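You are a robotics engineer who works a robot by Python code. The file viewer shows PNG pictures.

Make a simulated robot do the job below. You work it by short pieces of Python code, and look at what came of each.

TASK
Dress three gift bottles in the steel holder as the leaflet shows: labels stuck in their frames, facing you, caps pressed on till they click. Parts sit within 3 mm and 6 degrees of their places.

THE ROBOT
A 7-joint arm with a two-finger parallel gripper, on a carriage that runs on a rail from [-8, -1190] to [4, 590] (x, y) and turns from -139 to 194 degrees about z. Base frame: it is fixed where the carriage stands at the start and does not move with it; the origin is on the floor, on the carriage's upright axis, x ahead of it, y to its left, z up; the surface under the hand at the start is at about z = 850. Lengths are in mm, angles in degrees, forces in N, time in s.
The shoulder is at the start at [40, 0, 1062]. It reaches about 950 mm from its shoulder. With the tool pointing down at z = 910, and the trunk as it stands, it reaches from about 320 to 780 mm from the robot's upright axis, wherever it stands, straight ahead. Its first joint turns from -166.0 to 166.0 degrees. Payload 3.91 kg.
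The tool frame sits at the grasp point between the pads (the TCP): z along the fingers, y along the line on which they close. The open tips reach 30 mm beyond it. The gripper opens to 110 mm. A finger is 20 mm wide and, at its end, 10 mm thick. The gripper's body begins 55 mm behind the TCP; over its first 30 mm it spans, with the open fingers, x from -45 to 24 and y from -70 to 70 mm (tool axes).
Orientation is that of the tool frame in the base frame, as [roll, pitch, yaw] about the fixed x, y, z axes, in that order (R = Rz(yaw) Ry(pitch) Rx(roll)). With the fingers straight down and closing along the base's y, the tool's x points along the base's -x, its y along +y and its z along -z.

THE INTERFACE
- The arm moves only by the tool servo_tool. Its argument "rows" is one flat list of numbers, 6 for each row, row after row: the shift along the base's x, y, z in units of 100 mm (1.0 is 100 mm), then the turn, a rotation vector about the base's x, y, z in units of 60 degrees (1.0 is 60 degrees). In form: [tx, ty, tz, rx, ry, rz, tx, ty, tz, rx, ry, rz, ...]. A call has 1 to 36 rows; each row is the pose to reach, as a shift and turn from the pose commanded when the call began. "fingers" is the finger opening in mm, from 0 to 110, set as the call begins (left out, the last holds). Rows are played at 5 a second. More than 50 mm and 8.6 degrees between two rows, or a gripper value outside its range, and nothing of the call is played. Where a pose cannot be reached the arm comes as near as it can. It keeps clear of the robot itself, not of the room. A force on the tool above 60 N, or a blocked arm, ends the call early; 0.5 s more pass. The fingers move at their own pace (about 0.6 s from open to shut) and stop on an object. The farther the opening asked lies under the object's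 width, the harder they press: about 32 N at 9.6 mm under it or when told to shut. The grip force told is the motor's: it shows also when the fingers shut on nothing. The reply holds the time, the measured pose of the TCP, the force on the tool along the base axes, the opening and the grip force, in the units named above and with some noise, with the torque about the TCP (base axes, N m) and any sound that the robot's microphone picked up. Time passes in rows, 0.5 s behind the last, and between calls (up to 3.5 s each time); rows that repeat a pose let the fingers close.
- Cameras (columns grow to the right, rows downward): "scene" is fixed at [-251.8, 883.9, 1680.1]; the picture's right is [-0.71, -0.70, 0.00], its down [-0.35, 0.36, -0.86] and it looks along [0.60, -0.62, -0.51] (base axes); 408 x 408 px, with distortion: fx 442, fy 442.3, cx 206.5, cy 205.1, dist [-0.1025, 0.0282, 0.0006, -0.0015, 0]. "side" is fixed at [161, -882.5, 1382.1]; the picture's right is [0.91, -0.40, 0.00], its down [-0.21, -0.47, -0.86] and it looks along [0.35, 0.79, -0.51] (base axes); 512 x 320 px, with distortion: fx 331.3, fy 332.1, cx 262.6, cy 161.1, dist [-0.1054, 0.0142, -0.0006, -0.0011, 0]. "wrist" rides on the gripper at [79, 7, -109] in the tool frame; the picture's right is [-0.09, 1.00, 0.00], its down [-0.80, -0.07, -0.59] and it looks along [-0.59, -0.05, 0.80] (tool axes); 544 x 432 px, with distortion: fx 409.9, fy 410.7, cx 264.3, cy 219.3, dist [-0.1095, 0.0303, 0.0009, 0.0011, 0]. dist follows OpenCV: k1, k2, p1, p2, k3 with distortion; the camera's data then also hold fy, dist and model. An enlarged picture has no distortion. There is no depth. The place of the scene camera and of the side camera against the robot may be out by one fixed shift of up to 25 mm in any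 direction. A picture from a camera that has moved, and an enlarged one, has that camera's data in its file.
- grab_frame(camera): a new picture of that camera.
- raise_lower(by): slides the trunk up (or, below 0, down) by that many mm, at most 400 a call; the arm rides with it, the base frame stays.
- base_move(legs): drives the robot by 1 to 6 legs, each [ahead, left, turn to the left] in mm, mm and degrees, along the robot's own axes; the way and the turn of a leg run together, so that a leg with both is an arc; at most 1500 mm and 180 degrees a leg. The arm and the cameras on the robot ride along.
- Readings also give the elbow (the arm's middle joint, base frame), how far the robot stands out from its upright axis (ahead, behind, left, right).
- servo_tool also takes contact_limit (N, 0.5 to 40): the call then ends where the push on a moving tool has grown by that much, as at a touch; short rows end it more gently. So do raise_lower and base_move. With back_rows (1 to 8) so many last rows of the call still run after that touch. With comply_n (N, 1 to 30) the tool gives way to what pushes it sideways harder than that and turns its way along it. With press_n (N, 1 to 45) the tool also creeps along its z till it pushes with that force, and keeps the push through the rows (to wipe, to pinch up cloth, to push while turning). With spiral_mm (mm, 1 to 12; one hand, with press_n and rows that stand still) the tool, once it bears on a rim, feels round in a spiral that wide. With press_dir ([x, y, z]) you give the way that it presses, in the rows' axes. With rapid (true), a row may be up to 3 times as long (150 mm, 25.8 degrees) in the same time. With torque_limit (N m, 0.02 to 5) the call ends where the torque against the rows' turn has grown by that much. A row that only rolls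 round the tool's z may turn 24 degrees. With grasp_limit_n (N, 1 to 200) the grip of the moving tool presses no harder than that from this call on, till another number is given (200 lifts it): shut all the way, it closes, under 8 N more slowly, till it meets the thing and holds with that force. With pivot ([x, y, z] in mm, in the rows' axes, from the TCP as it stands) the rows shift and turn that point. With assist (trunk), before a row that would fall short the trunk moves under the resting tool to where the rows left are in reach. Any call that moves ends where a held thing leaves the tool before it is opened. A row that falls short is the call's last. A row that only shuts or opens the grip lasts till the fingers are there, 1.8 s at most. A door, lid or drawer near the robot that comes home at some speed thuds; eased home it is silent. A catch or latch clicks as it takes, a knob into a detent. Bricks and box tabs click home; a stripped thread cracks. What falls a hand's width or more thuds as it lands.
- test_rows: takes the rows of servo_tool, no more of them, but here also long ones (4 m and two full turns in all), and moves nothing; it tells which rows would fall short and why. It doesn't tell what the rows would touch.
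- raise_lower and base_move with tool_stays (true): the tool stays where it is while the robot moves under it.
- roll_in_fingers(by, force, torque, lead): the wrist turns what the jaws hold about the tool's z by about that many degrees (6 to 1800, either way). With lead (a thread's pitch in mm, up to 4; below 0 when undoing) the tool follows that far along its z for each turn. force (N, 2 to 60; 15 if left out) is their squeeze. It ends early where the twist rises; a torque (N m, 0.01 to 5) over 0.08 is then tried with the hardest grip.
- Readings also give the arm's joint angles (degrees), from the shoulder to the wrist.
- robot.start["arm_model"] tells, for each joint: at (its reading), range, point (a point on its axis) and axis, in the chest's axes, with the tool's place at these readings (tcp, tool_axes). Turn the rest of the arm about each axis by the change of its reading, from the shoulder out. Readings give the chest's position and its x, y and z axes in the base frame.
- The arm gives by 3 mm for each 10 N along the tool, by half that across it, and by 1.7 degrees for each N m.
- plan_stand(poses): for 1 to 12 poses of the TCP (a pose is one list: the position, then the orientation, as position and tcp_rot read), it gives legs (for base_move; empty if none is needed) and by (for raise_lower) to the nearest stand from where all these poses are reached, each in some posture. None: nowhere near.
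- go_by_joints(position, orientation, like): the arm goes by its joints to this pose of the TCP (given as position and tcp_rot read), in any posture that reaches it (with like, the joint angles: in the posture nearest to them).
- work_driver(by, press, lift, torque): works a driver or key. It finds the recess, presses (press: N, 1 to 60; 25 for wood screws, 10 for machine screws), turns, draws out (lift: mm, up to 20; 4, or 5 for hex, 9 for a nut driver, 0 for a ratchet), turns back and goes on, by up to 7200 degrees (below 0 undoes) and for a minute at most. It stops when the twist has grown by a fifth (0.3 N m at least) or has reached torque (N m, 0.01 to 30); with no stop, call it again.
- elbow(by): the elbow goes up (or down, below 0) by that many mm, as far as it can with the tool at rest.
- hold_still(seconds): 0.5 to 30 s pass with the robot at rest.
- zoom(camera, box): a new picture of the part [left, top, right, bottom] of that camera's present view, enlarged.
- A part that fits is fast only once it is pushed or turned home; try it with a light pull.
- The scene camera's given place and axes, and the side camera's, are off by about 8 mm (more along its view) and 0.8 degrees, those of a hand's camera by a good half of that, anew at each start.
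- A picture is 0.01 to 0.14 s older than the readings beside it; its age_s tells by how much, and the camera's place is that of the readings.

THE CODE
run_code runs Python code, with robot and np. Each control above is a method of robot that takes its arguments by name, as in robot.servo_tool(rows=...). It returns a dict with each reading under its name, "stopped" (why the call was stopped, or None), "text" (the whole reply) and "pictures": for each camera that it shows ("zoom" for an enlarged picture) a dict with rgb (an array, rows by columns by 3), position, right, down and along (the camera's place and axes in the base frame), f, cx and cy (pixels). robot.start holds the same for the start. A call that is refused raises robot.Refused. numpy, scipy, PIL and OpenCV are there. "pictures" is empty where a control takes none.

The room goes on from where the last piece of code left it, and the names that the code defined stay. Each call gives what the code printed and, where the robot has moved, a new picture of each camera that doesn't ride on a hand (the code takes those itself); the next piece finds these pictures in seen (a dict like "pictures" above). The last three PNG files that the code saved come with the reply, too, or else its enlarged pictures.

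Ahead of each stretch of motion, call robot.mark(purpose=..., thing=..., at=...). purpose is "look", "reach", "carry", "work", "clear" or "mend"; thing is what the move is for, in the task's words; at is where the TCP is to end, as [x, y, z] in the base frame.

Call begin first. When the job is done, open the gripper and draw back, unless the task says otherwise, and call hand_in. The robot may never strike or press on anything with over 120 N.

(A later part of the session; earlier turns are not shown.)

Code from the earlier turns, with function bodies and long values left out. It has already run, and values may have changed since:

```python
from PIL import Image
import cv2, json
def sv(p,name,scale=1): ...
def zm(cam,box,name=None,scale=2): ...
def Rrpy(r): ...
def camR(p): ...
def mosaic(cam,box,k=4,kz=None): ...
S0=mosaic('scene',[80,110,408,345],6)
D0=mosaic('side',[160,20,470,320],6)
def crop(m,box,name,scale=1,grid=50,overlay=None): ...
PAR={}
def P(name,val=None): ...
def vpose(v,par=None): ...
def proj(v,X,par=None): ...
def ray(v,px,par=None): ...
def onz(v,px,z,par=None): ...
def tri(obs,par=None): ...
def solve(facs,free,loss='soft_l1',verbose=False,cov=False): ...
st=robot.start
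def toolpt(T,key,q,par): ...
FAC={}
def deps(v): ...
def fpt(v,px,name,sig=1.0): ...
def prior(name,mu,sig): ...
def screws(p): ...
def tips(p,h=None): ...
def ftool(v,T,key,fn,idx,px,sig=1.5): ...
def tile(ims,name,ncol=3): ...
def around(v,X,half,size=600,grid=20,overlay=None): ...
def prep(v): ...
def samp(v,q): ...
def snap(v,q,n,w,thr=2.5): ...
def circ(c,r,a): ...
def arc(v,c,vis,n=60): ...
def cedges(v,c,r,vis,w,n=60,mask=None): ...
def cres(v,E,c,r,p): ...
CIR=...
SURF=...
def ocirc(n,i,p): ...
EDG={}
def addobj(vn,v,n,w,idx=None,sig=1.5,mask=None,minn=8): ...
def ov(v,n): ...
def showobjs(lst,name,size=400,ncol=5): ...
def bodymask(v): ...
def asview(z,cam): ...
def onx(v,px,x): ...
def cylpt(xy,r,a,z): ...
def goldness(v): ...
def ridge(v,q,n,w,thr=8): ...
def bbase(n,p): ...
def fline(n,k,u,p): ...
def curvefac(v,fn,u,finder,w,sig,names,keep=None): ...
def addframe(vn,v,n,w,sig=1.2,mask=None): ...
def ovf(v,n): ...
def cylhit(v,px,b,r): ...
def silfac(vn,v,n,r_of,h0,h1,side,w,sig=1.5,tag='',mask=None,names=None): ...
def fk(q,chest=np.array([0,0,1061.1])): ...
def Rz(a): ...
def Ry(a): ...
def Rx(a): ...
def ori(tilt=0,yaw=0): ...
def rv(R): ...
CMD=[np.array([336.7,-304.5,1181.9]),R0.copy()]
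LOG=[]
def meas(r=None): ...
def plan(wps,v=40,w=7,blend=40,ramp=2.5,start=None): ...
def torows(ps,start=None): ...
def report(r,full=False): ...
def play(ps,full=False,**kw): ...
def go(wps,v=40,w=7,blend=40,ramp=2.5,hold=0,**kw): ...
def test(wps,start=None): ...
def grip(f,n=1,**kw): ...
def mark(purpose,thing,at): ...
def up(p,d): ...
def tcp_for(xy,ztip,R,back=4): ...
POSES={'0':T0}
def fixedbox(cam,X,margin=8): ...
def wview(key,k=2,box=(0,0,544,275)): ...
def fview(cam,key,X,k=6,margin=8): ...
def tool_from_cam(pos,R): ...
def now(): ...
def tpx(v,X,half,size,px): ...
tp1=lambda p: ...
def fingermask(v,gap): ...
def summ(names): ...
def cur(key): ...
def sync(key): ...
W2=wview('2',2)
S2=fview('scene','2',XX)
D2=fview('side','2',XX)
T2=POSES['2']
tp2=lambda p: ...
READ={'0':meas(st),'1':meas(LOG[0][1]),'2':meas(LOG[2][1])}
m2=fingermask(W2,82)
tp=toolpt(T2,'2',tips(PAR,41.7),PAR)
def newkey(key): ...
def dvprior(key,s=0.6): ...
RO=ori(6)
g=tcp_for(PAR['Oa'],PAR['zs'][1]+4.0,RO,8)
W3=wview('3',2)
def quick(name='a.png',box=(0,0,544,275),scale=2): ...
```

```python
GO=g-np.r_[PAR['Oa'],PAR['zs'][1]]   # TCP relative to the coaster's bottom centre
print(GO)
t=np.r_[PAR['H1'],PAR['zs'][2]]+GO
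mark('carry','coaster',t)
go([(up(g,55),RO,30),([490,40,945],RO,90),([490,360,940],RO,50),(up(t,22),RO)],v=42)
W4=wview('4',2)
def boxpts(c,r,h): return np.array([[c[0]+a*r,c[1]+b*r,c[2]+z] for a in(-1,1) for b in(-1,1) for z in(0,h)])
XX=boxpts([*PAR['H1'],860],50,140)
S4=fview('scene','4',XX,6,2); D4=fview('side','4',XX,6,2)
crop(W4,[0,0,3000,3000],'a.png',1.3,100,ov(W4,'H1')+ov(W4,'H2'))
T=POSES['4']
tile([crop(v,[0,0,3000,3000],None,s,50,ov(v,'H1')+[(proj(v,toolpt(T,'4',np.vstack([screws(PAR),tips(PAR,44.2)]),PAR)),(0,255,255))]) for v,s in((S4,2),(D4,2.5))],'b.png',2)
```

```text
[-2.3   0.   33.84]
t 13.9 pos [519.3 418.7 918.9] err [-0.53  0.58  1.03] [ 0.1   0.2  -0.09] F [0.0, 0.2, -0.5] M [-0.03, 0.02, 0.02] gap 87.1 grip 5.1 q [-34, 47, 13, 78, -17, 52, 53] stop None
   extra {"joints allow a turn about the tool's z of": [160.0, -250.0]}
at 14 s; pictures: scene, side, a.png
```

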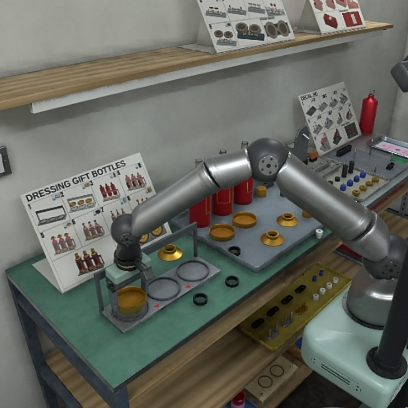

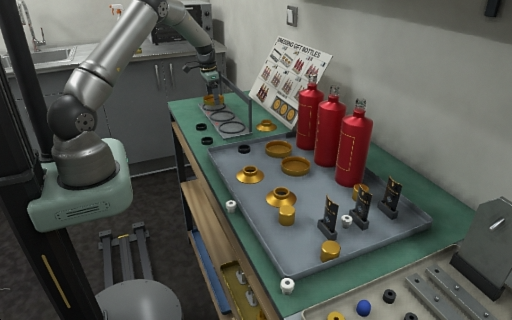

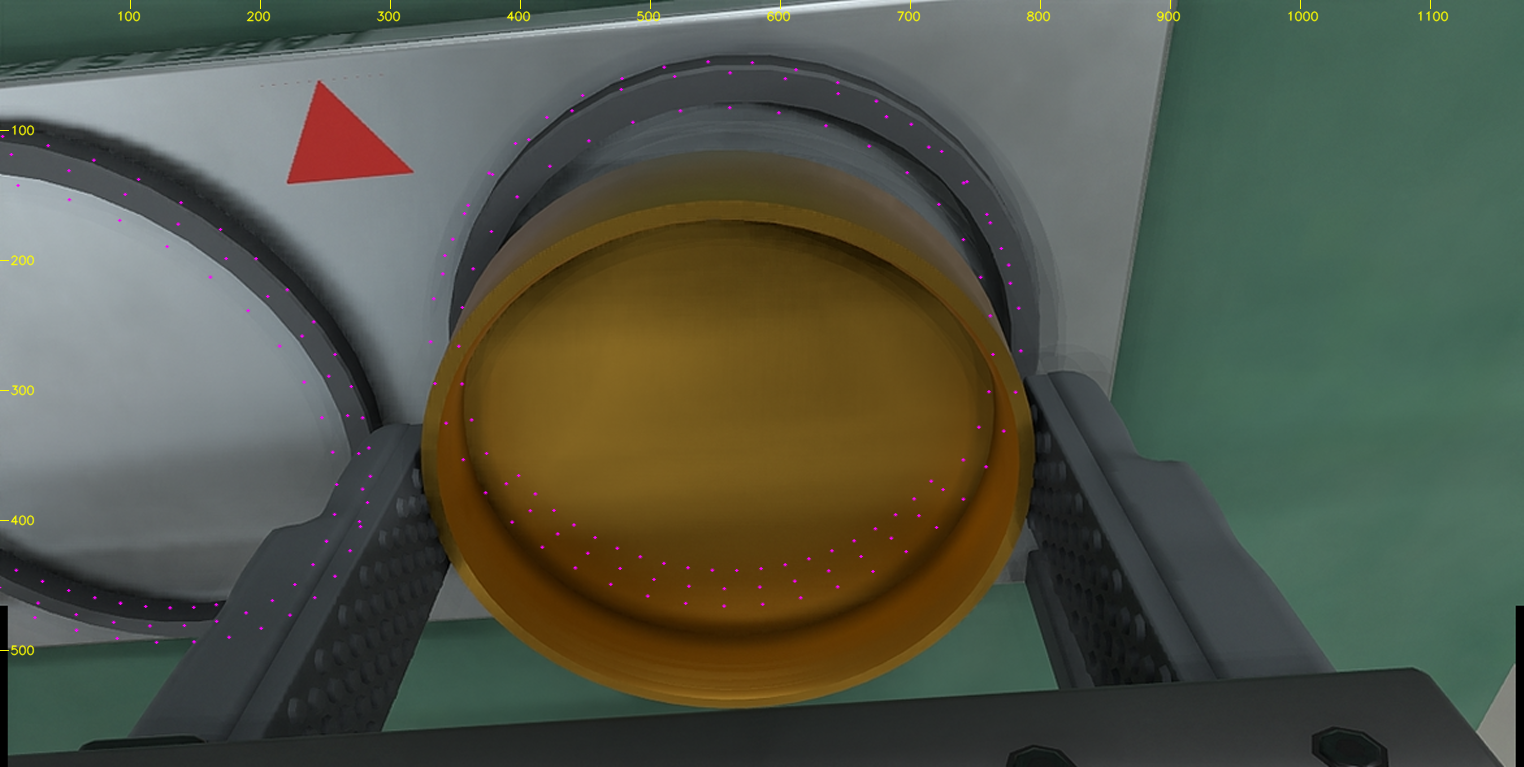

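```python
def tile(ims,name,ncol=3):
    h=max(i.shape[0] for i in ims); w=max(i.shape[1] for i in ims)
    nr=(len(ims)+ncol-1)//ncol; out=np.zeros((nr*h,ncol*w,3),np.uint8)
    for k,i in enumerate(ims): out[(k//ncol)*h:(k//ncol)*h+i.shape[0],(k%ncol)*w:(k%ncol)*w+i.shape[1]]=i
    s=min(1,1900/max(out.shape[:2]))
    if s<1: out=cv2.resize(out,None,fx=s,fy=s,interpolation=cv2.INTER_AREA)
    Image.fromarray(out).save(name)
# free (held) objects: param 'x_<name>' = [x,y,z,rx,ry]; first letter of name = kind
def fpose(n,p):
    a=p['x_'+n]; return a[:3],cv2.Rodrigues(np.radians([a[3],a[4],0.]))[0]
def fcirc(n,i,a,p):
    r,h=CIR[n[0]][i][0](p['d'+n[0]]); o,R=fpose(n,p); return circ([0,0,h],r,a)@R.T+o
def addfree(vn,v,n,w,idx=None,sig=1.5,mask=None,vis_over=None):
    for i,(fn,vis) in enumerate(CIR[n[0]]):
        key='c_%s_%s_%d'%(vn,n,i); FAC.pop(key,None)
        if idx is not None and i not in idx: continue
        u=arc(v,PAR['x_'+n][:3],(vis_over or {}).get(i,vis))
        f,E=curvefac(v,lambda u,p,i=i:fcirc(n,i,u,p),u,snap,w,sig,['x_'+n,'d'+n[0]],(lambda X:mask(proj(v,X))) if mask else None)
        if f and len(E)>=6: FAC[key]=f; EDG[key]=(v,E)
def ovx(v,n,col=(0,255,0)): return [(proj(v,fcirc(n,i,arc(v,PAR['x_'+n][:3],vis,40),PAR)),col) for i,(fn,vis) in enumerate(CIR[n[0]])]
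def hullmask(v,X,grow=4):
    hull=cv2.convexHull(proj(v,X).astype(np.float32))
    return lambda q:np.array([cv2.pointPolygonTest(hull,(float(a),float(b)),True)<-grow for a,b in q],bool)
def both(*ms):
    ms=[m for m in ms if m is not None]
    return lambda q:np.all([m(q) for m in ms],0)
def cylpts(b,r,h0,h1): a=np.linspace(0,2*np.pi,36); return np.vstack([circ(np.array(b)+[0,0,h0],r,a),circ(np.array(b)+[0,0,h1],r,a)])
def handmask(v,key,gap):
    T=POSES[key]; ms=[]
    for s in (-1,1):
        ms.append(hullmask(v,toolpt(T,key,[[x,s*(gap/2+y),z] for x in(-10.5,10.5) for y in(0,11) for z in(30,5)],PAR),2))
        ms.append(hullmask(v,toolpt(T,key,[[x,s*(gap/2+y),z] for x in(-11.5,11.5) for y in(0,15) for z in(8,-55)],PAR),2))
    if v['cam']=='wrist': ms.append(bodymask(v)); ms.append(lambda q:q[:,1]>22*v['f']/1230)
    else: ms.append(hullmask(v,toolpt(T,key,[[x,y,z] for x in(-25,25) for y in(-58,58) for z in(-55,-105)],PAR),2))
    return both(*ms)
P('x_Oh4',np.r_[cur('4')[0]-GO,0,0])
m=handmask(W4,'4',87); mb=bodymask(W4)
for w in (8,4,2.5):
    addfree('W4',W4,'Oh4',w,[0,1],2,mb); solve(list(FAC.values()),['x_Oh4'])
print(PAR['x_Oh4'],cur('4')[0]-PAR['x_Oh4'][:3])
# rough hand picks of the rings in the wrist view
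for n,i,E in (('H1',0,[(575,66),(470,93),(690,92),(790,200),(1020,290)]),('H1',1,[(575,102),(500,118),(700,125)]),('H2',1,[(0,174),(150,222),(350,460),(150,621)])):
    E=np.array(E,float)
FAC['tmp1']=((lambda p,E=np.array([(750,102),(620,118)])/1.3:cres(W4,E,*ocirc('H1',1,p),p)/2),deps(W4)+['H1','dH','zs'])
FAC['tmp2']=((lambda p,E=np.array([(0,174),(350,460),(170,621)])/1.3:cres(W4,E,*ocirc('H2',1,p),p)/2),deps(W4)+['H2','dH','zs'])
FAC['p_Oh4']=((lambda p:np.r_[(toolpt(POSES['4'],'4',[0,0,0],p)[0]-p['x_Oh4'][:3]-GO)/1.0,p['x_Oh4'][3:]/1.0]),['x_Oh4','dv_4'])
solve(list(FAC.values()),list(PAR),verbose=True); del FAC['tmp1'],FAC['tmp2']
for w in (4,2.5):
    addfree('W4',W4,'Oh4',w,[0,1],2,mb)
    mm=both(m,hullmask(W4,cylpts(PAR['x_Oh4'][:3],43.5,0,17)))
    for n in ('H1','H2'): addobj('W4',W4,n,w,[0,1],2.5,mm)
    for vn,v in (('S4',S4),('D4',D4)): addfree(vn,v,'Oh4',w-1,None,1.5,handmask(v,'4',87))
    sd=solve(list(FAC.values()),list(PAR),verbose=True,cov=True)
summ(['x_Oh4','H1','H2','H3','zs','dH','dO','dv_4','cam_wrist','cam_scene','cam_side','tg'])
for k in READ: print(k,'vis-read',cur(k)[0]-READ[k][0])
crop(W4,[0,0,3000,3000],'a.png',1.5,100,ov(W4,'H1')+ov(W4,'H2')+ovx(W4,'Oh4'))
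T=POSES['4']
tile([around(v,[520,420,920],h,900,50,ov(v,'H1')+ovx(v,'Oh4')+[(proj(v,toolpt(T,'4',np.vstack([screws(PAR),tips(PAR,44.2)]),PAR)),(0,255,255))]) for v,h in((S4,200),(D4,130))],'b.png',2)
```

```text
[521.15 418.77 885.08   0.22   0.53] [-1.85 -0.07 33.82]
cost 429.5 n 7564 rms 0.35
cost 484.9 n 7844 rms 0.37
cost 444.8 n 7842 rms 0.35
x_Oh4 [521.33 418.5  885.39   0.3    0.4 ] [0.58 0.61 0.6  0.14 0.14]
H1 [521.79 420.9 ] [0.58 0.62]
H2 [521.04 305.97] [0.53 0.54]
H3 [520.52 190.99] [0.47 0.46]
zs [850.15 854.01 861.69] [0.6 0.6 0.6]
dH [49.28 44.63  5.62] [0.07 0.07 0.09]
dO [43.66 41.52 16.97] [0.05 0.05 0.07]
dv_4 [ 0.37 -0.15  0.34  0.01 -0.01  0.03] [0.53 0.61 0.42 0.07 0.07 0.07]
cam_wrist [ 1.99  6.32 -5.56  0.37 -0.31 -0.24] [0.11 0.31 0.46 0.06 0.05 0.04]
cam_scene [ -9.6    1.21 -14.48   0.7   -0.65  -0.15] [1.26 0.75 1.58 0.02 0.05 0.03]
cam_side [-0.63 -6.4  15.06 -0.14  0.42 -0.09] [0.86 0.58 1.09 0.01 0.04 0.03]
tg [ 23.28 -64.15  46.    25.22   9.72  30.04  55.9 ] [0.23 0.47 0.13 0.09 0.11 0.37 0.18]
0 vis-read [ 0.47 -0.74  1.03]
1 vis-read [ 0.09  1.47 -0.74]
2 vis-read [ 0.16  0.37 -0.  ]
3 vis-read [-0.34  0.14 -1.02]
4 vis-read [ 0.09 -0.29  0.44]
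at 14 s; pictures: a.png, b.png
```

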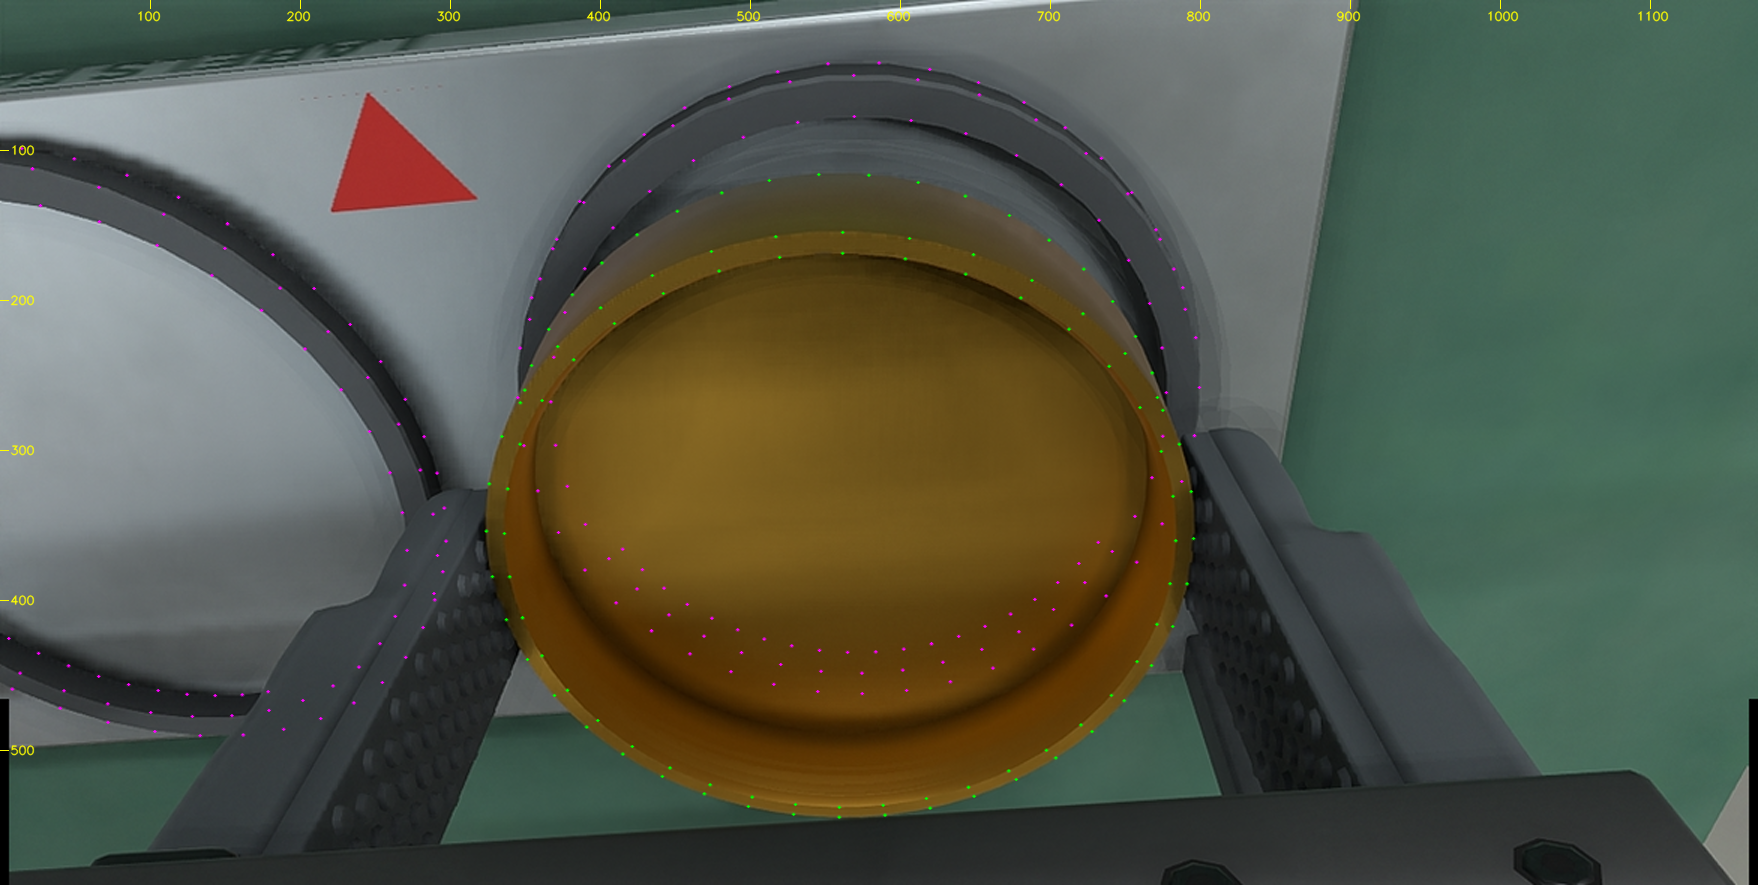

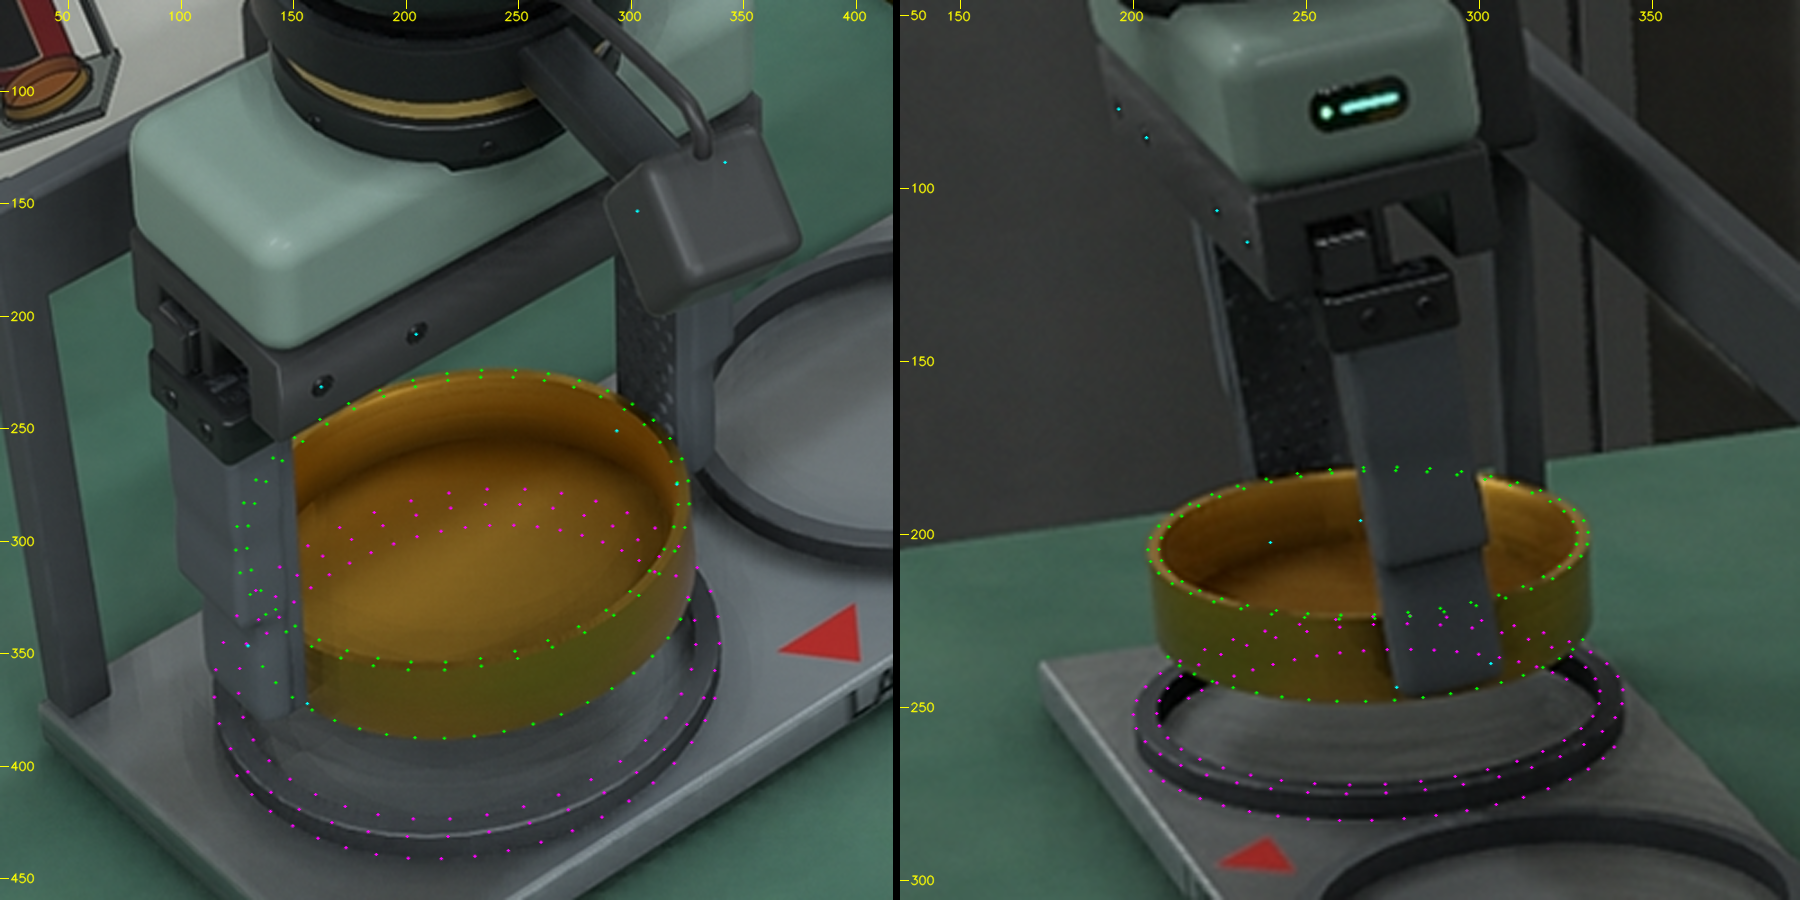

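```python
im1=crop(S0,[660,670,740,770],None,8,10); im2=crop(D0,[530,490,610,590],None,8,10); im3=crop(S0,[75,975,155,1075],None,8,10); im4=crop(D0,[360,350,440,450],None,8,10)
tile([im1,im2,im3,im4],'a.png',2)
summ([n for n in PAR if n.startswith('pt_')])
```

```text
pt_L1a [ 537.43 -391.99  950.03] [0.7  0.64 0.84]
pt_L1b [ 537.34 -436.38  949.67] [0.71 0.65 0.81]
pt_L2a [ 627.19 -393.56  950.55] [0.85 0.85 0.9 ]
pt_L2b [ 626.86 -437.38  950.32] [0.87 0.85 0.92]
pt_L3a [ 717.09 -393.59  949.68] [0.94 0.86 0.92]
pt_L3b [ 717.08 -437.62  950.  ] [0.99 0.88 0.98]
pt_hc [466.24 127.59 859.59] [0.84 0.96 0.97]
pt_hd [467.31 484.69 859.67] [1.08 0.99 1.15]
pt_ht [566.73 126.63 984.42] [0.83 0.94 0.91]
pt_f1t [ 676.93 -238.62 1008.17] [0.83 0.89 0.87]
pt_f1b [ 676.82 -238.48  908.16] [0.85 0.89 0.92]
pt_mat [ 347.42 -562.67  849.07] [0.85 1.42 1.78]
pt_hole1 [ 661.22 -618.06  873.58] [1.03 0.82 1.03]
pt_hole2 [ 606.77 -617.29  872.72] [0.97 0.82 1.03]
pt_lf [ 869.18   98.1  1113.66] [1.   0.95 0.9 ]
at 14 s; pictures: a.png
```

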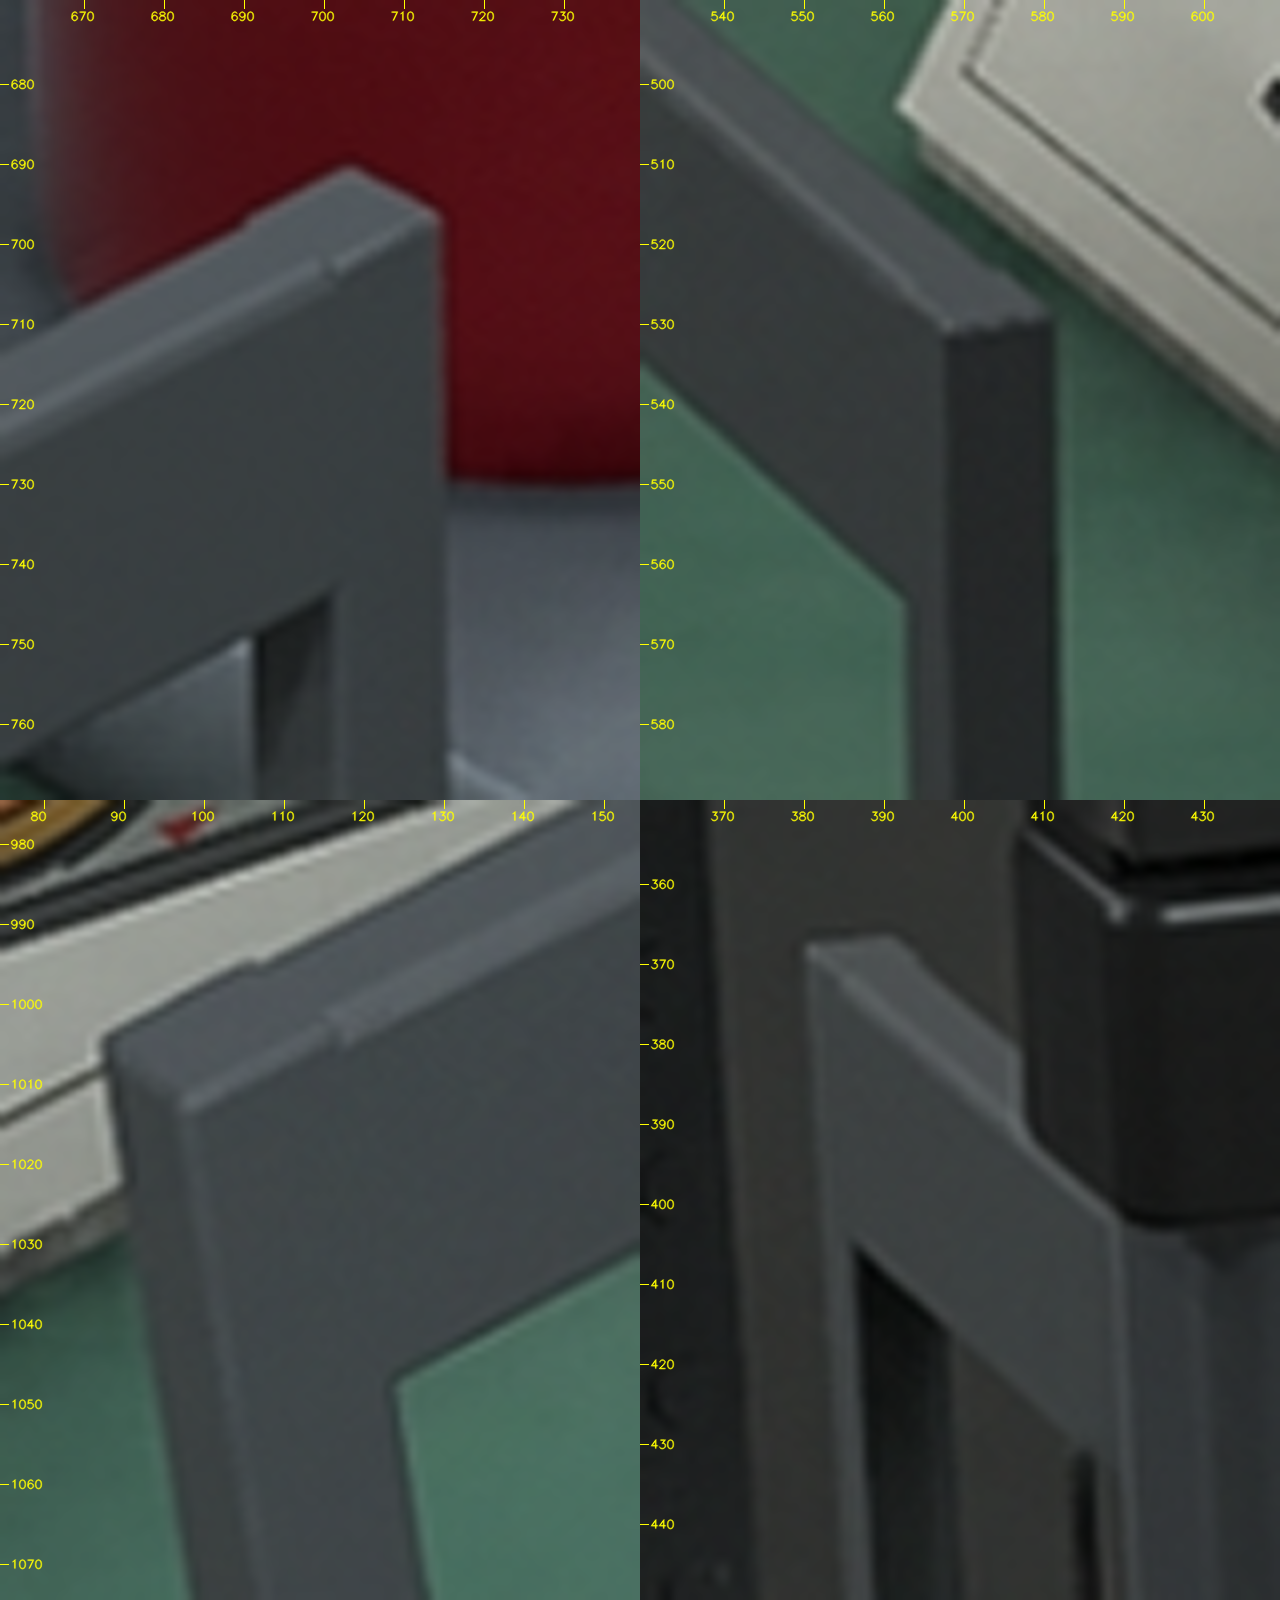

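```python
for k in list(FAC):
    if k.startswith('pt_ht'): del FAC[k]
del PAR['pt_ht']
rp={'rf_r':[(S0,(714.3,696.5)),(D0,(567.6,530.7))],'rb_r':[(S0,(703,690)),(D0,(580.7,528.3))],'rl_r':[(S0,(701,743.3)),(D0,(562.5,564.3))],
'rf_l':[(S0,(97.3,1012.5)),(D0,(380,367.3))],'rb_l':[(S0,(87,1004)),(D0,(391,366))],'rl_l':[(S0,(123.3,1046.8)),(D0,(385.7,404.5))]}
for n,o in rp.items():
    X,e=tri(o); print(n,X,e); P('pt_'+n,X)
    for i,(v,px) in enumerate(o): FAC['pt_%s_%d'%(n,i)]=fpt(v,px,'pt_'+n,1.0)
sync('4')
t=CMD[0]+np.r_[PAR['H1'],864.8]-PAR['x_Oh4'][:3]
print(t, 'box corner',t+RO@[-45,0,-64])
go([(up(t,10),RO,6),(t,RO)],v=12,contact_limit=4)
z=quick()
```

```text
rf_r [565.7  128.27 986.22] [0.0, 0.0]
rb_r [573.77 128.35 986.49] [0.05, 0.05]
rl_r [565.97 137.76 962.72] [0.06, 0.06]
rf_l [567.62 483.45 986.76] [0.07, 0.07]
rb_l [575.65 483.38 986.76] [0.13, 0.13]
rl_l [567.45 474.21 962.96] [0.16, 0.16]
sync [-0.44  0.29  1.47] [ 0.12  0.19 -0.12]
[519.84 420.82 898.75] box corner [557.91 420.82 967.1 ]
t 15.2 pos [521.8 421.1 899. ] err [1.96 0.28 0.25] [ 0.2   0.1  -0.08] F [1.0, 0.1, 1.5] M [-0.13, 0.02, 0.05] gap 87.1 grip 5.2 q [-35, 49, 12, 78, -17, 51, 54] stop None
   extra {"joints allow a turn about the tool's z of": [160.0, -250.0]}
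at 15 s; pictures: scene, side, a.png
```

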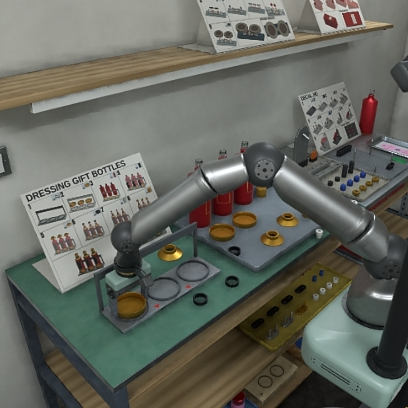

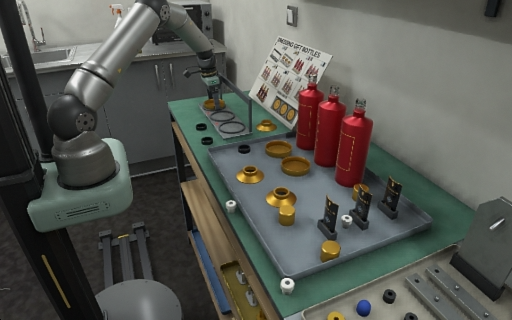

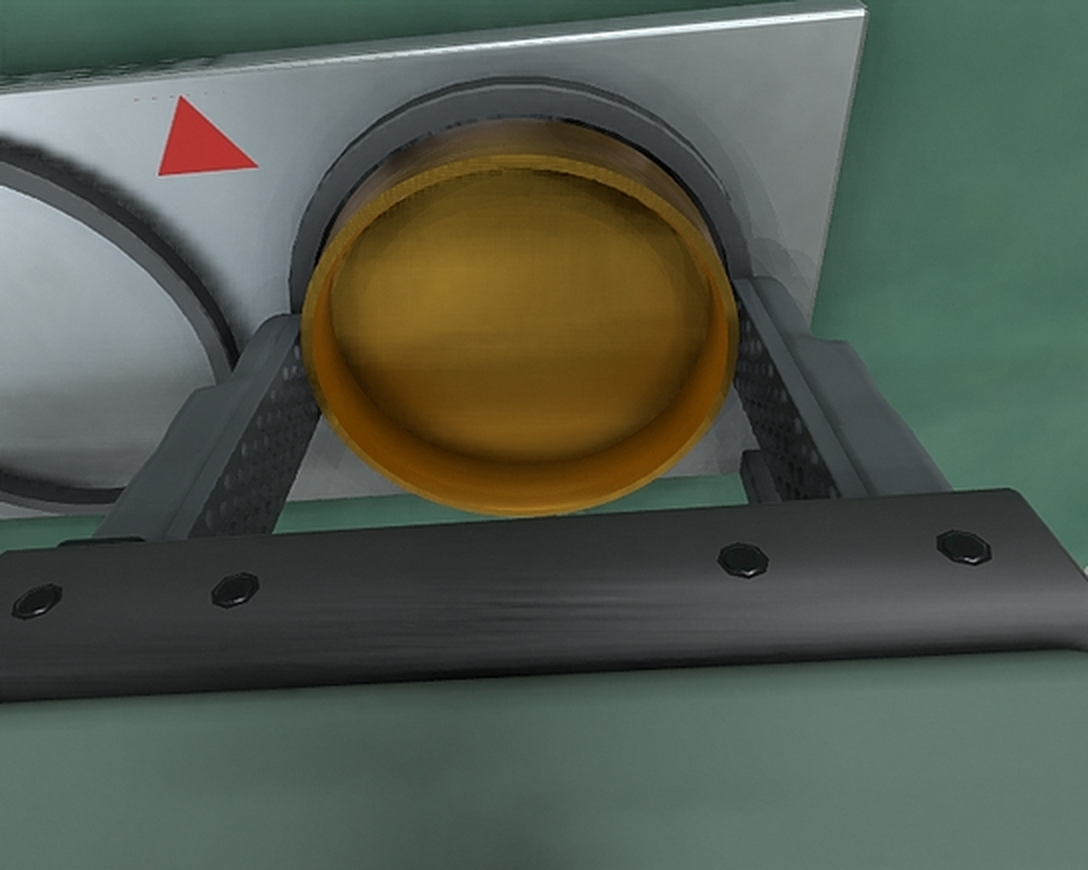

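```python
def relook(key,held,static,gap,heldpose,r_h=(43.5,0,17),k=2,widx=(0,1),sidx=(0,1),w0=6,fixed=(),show='a.png'):
    """wrist picture; fit held part and the tool pose against known static parts"""
    v=wview(key,k); n=held+key; P('x_'+n,heldpose); mb=bodymask(v); m=handmask(v,key,gap)
    for w in (w0,3,2):
        addfree('W'+key,v,n,w,widx,2,m)
        mm=both(m,hullmask(v,cylpts(PAR['x_'+n][:3],*r_h)))
        for s in static: addobj('W'+key,v,s,w,sidx,2.5,mm)
        solve(list(FAC.values()),['x_'+n,'dv_'+key])
    o=ovx(v,n)
    for s in static: o+=ov(v,s)
    if show: crop(v,[0,0,3000,3000],show,1.4*2/k,100,o)
    print('held',PAR['x_'+n],'vis-read',cur(key)[0]-READ[key][0],'vis-cmd',cur(key)[0]-CMD[0])
    return v
W5=relook('5','Oh',['H1','H2'],87,np.r_[meas()[0]-GO,0,0])
print(PAR['H1'])
```

```text
held [523.58 420.83 864.62   0.27   0.39] vis-read [-0.18 -0.43 -0.49] vis-cmd [ 1.78 -0.15 -0.24]
[521.79 420.9 ]
at 15 s; pictures: a.png
```

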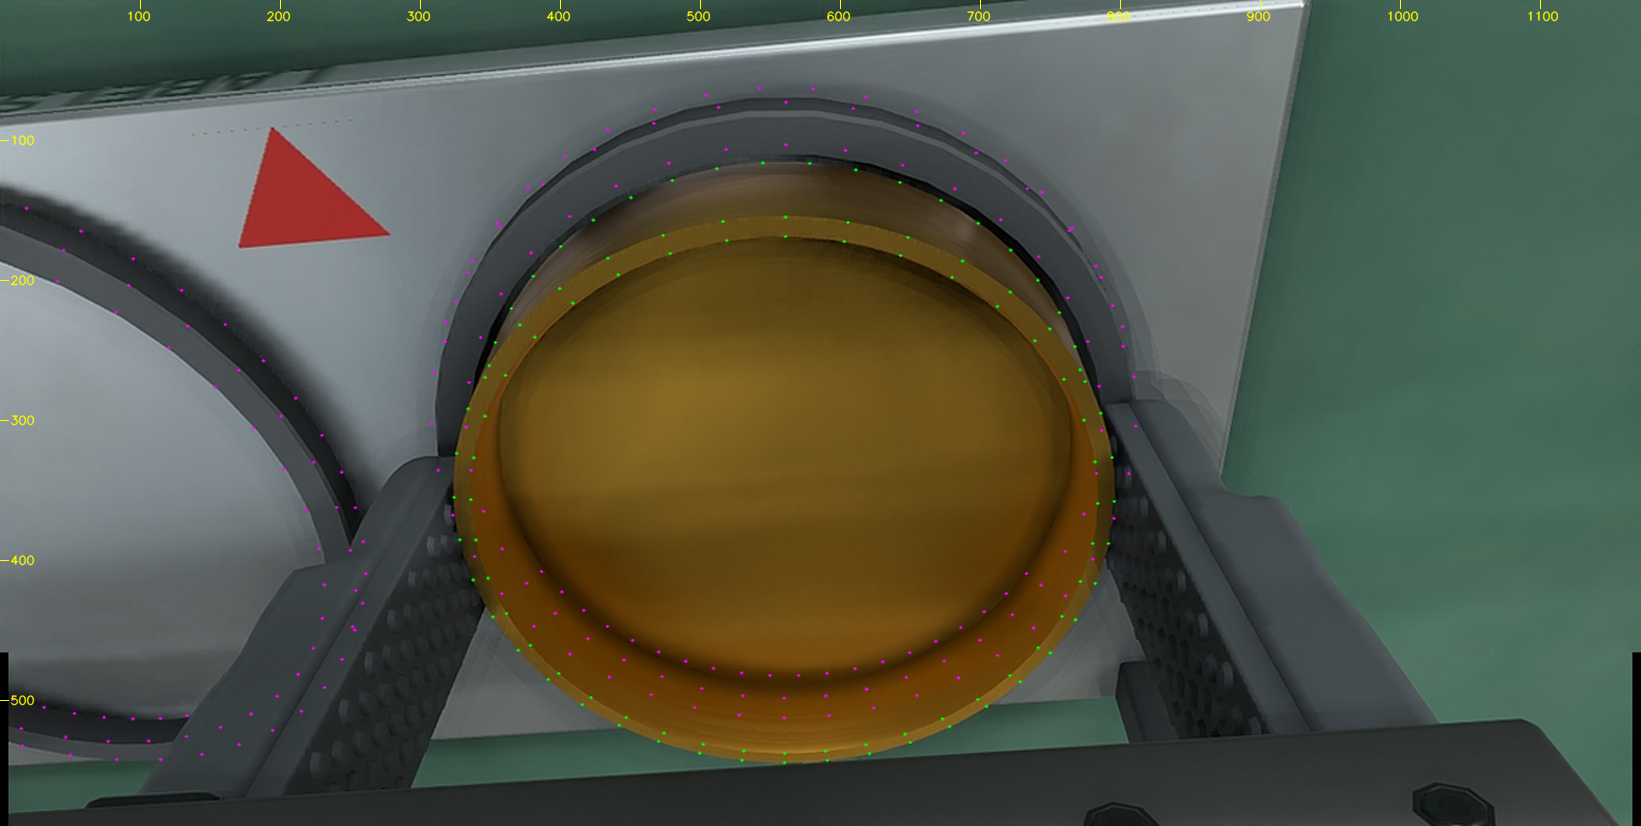

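```python
_snap0=snap; _ridge0=ridge
SHIFT=[np.zeros(2)]
def snap(v,q,n,w,thr=2.5): return _snap0(v,q+SHIFT[0],n,w,thr)
def ridge(v,q,n,w,thr=8): return _ridge0(v,q+SHIFT[0],n,w,thr)
def normals(v,fn,u):
    q=proj(v,fn(u)); t=proj(v,fn(u+1e-3))-q; t/=np.linalg.norm(t,axis=1)[:,None]; return q,np.stack([t[:,1],-t[:,0]],1)
def coarse(v,QN,rng=14,step=1):
    q=np.vstack([a for a,_ in QN]); n=np.vstack([b for _,b in QN]); H,W=v['rgb'].shape[:2]
    k=(q[:,0]>3)&(q[:,0]<W-4)&(q[:,1]>3)&(q[:,1]<H-4); q=q[k]; n=n[k]
    if len(q)<8: return np.zeros(2)
    s=np.arange(-rng,rng+.1,step); D=np.stack(np.meshgrid(s,s),-1).reshape(-1,2)
    pp=q[None]+D[:,None,:]
    g=np.linalg.norm(samp(v,pp+n[None])-samp(v,pp-n[None]),axis=2)
    sc=np.sqrt(g).mean(1); return D[sc.argmax()]
def qn_static(v,n,idx,mask):
    out=[]
    for i in idx:
        c,r=ocirc(n,i,PAR); q,nn=normals(v,lambda u:circ(c,r,u),arc(v,c,CIR[n[0]][i][1]))
        k=mask(q) if mask else np.ones(len(q),bool); out.append((q[k],nn[k]))
    return out
def qn_free(v,n,idx,mask):
    out=[]
    for i in idx:
        q,nn=normals(v,lambda u:fcirc(n,i,u,PAR),arc(v,PAR['x_'+n][:3],CIR[n[0]][i][1]))
        k=mask(q) if mask else np.ones(len(q),bool); out.append((q[k],nn[k]))
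    return out
def dropfac(prefix):
    for k in list(FAC):
        if k.startswith(prefix): del FAC[k]
def newkey(key):
    POSES[key]=now(); READ[key]=meas(); T=POSES[key]
    est=0.5*CMD[0]+0.35*READ[key][0]+0.15*T[0]
    P('dv_'+key,np.r_[est-T[0],rv(READ[key][1]@T[1].T)*0.6]); dvprior(key)
def dvprior(key,s=0.7):
    m=READ[key];T=POSES[key]; FAC['p_dv'+key]=prior('dv_'+key,np.r_[(m[0]-T[0])*0.7,rv(m[1]@T[1].T)*0.6],[s,s,s,.08,.08,.08])
def fitstatic(v,key,static,mask,rng=14,free=(),sig=2.5):
    """static: dict name->circle idx"""
    SHIFT[0]=coarse(v,sum([qn_static(v,s,i,mask) for s,i in static.items()],[]),rng); sh=SHIFT[0]
    for w in (3,2.5,2):
        for s,i in static.items(): addobj('W'+key,v,s,w,i,sig,mask)
        SHIFT[0]=np.zeros(2); solve(list(FAC.values()),['dv_'+key]+list(free))
    return sh
def fitfree(vn,v,n,idx,mask,rng=14,sig=2,extra=()):
    SHIFT[0]=coarse(v,qn_free(v,n,idx,mask),rng); sh=SHIFT[0]
    for w in (3,2.5,2):
        addfree(vn,v,n,w,idx,sig,mask); SHIFT[0]=np.zeros(2); solve(list(FAC.values()),['x_'+n]+list(extra))
    return sh
def heldprior(n,key,off,sp=1.0,sr=1.5):
    """off: object origin in the tool frame"""
    off=np.array(off,float)
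    FAC['p_'+n]=((lambda p:np.r_[(toolpt(POSES[key],key,off,p)[0]-p['x_'+n][:3])/sp,p['x_'+n][3:]/sr]),['x_'+n,'dv_'+key])
def relook(key,kind,off,static,gap,hull,widx,k=2,show='a.png',v=None):
    v=v or wview(key,k); n=kind+'h'+key; dropfac('c_W'+key+'_')
    m=handmask(v,key,gap)
    P('x_'+n,np.r_[toolpt(POSES[key],key,off,PAR)[0],0,0])
    mm=both(m,hullmask(v,cylpts(PAR['x_'+n][:3],*hull),6))
    s1=fitstatic(v,key,static,mm)
    P('x_'+n,np.r_[toolpt(POSES[key],key,off,PAR)[0],0,0]); heldprior(n,key,off)
    s2=fitfree('W'+key,v,n,widx,m)
    o=ovx(v,n)
    for s in static: o+=ov(v,s)
    if show: crop(v,[0,0,3000,3000],show,1.4*2/k,100,o)
    c=cur(key); print('shifts',s1,s2,'held',PAR['x_'+n],'in tool',(PAR['x_'+n][:3]-c[0])@c[1],'vis-read',c[0]-READ[key][0],'vis-cmd',c[0]-CMD[0])
    return v,PAR['x_'+n].copy()
offO=RO.T@(-GO)
W5,h=relook('5','O',offO,{'H1':[0,1,2],'H2':[0,1,2,3]},87,(43.5,0,17),[0,1],v=W5)
```

```text
shifts [2. 6.] [ 0. -1.] held [522.46 420.66 864.92   0.2    0.4 ] in tool [ 1.57  0.02 33.88] vis-read [-1.27 -0.56 -0.22] vis-cmd [ 0.69 -0.28  0.04]
at 15 s; pictures: a.png
```

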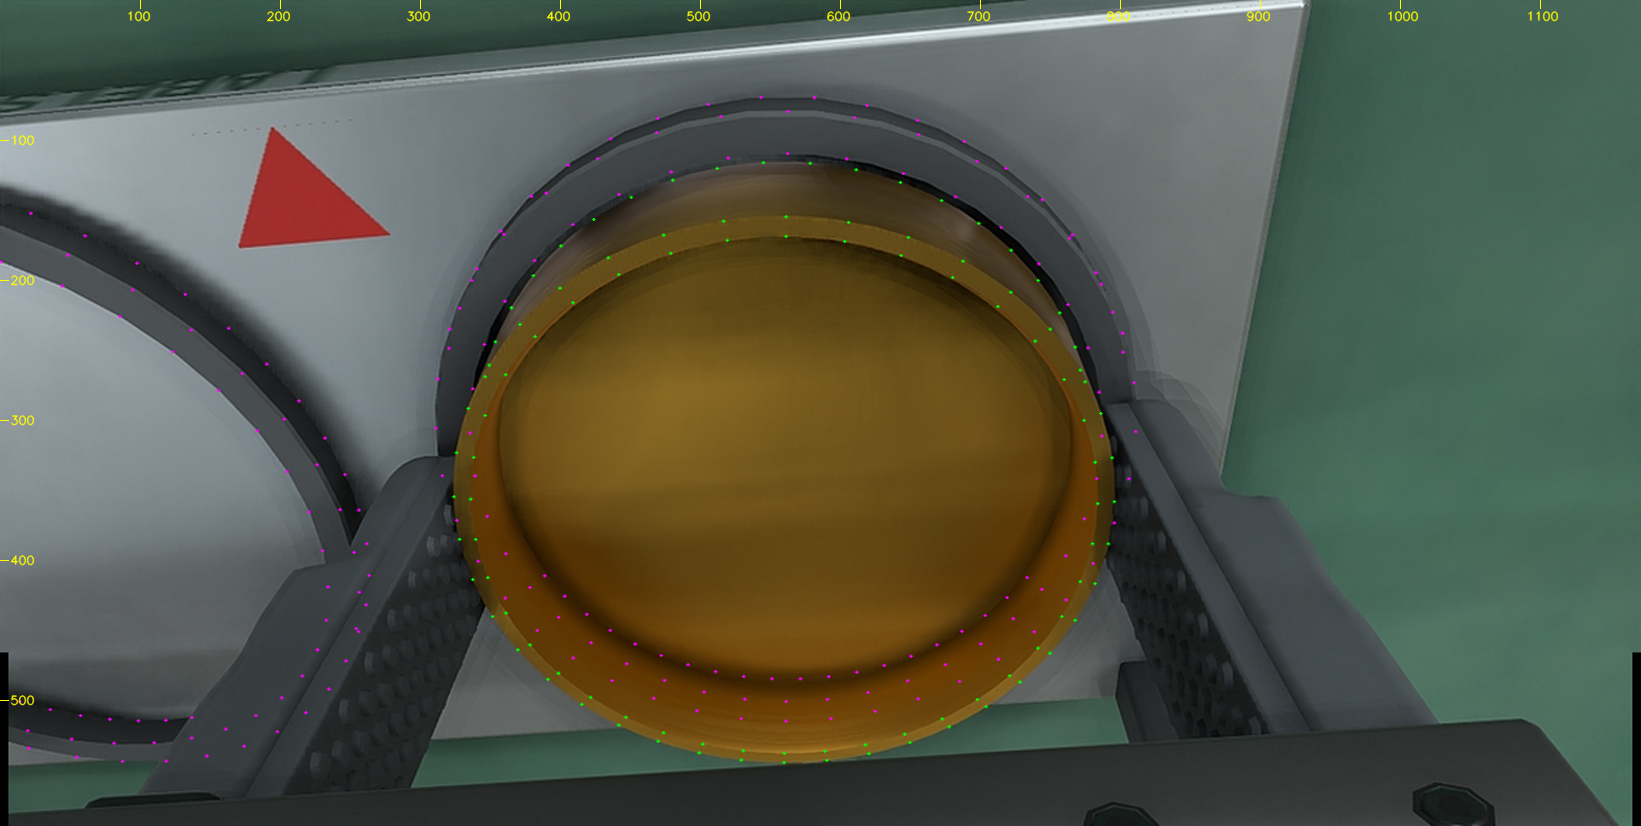

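```python
def release(f,n=2):
    return grip(f,n)
mark('clear','coaster',up(CMD[0],30))
release(95,1)
g=tcp_for(PAR['O2'],PAR['zs'][1]+4.0,RO,8)
mark('reach','coaster',g)
c=CMD[0].copy()
go([(c+[-2,0,32],RO,14),([490,350,945],RO,40),([490,60,945],RO,90),(up(g,50),RO,22),(up(g,20),RO)],v=45,fingers=95)
def preview(key,static,gap,k=2,free=(),show='a.png',extra=None):
    v=wview(key,k); m=both(handmask(v,key,gap),extra); sh=fitstatic(v,key,static,m,free=free)
    o=[]
    for s in static: o+=ov(v,s)
    if show: crop(v,[0,0,3000,3000],show,1.2*2/k,100,o)
    c=cur(key); print('shift',sh,'vis-read',c[0]-READ[key][0],'vis-cmd',c[0]-CMD[0]); return v
W6=preview('6',{'O2':[0,1],'O1':[0,1]},95)
S6=fview('scene','6',boxpts([*PAR['H1'],860],50,20),6,2)
SURF['Ob1']=2; P('Ob1',PAR['H1'])
crop(S6,[0,0,3000,3000],'b.png',2,50,ov(S6,'Ob1'))
```

```text
t 15.8 pos [521.6 421.4 898.9] err [1.76 0.58 0.15] [-0.   0.1  0. ] F [0.1, 2.1, 1.9] M [-0.1, -0.02, 0.02] gap 94.7 grip 0.2 q [-35, 49, 12, 77, -18, 51, 54] stop None
   extra {'mean force': [0.49, 0.67, 2.12], "joints allow a turn about the tool's z of": [160.0, -250.0]}
t 19.6 pos [ 601.6 -138.9  906.7] err [ 0.02  0.69 -1.15] [ 0.1   0.1  -0.09] F [-0.5, -0.2, -0.1] M [0.05, -0.01, -0.01] gap 94.8 grip 0.0 q [24, 40, 13, 94, -10, 41, -7] stop None
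   extra {"joints allow a turn about the tool's z of": [230.0, -200.0]}
shift [2. 0.] vis-read [ 0.56 -1.17 -0.26] vis-cmd [ 0.58 -0.48 -1.41]
at 20 s; pictures: scene, side, a.png, b.png
```

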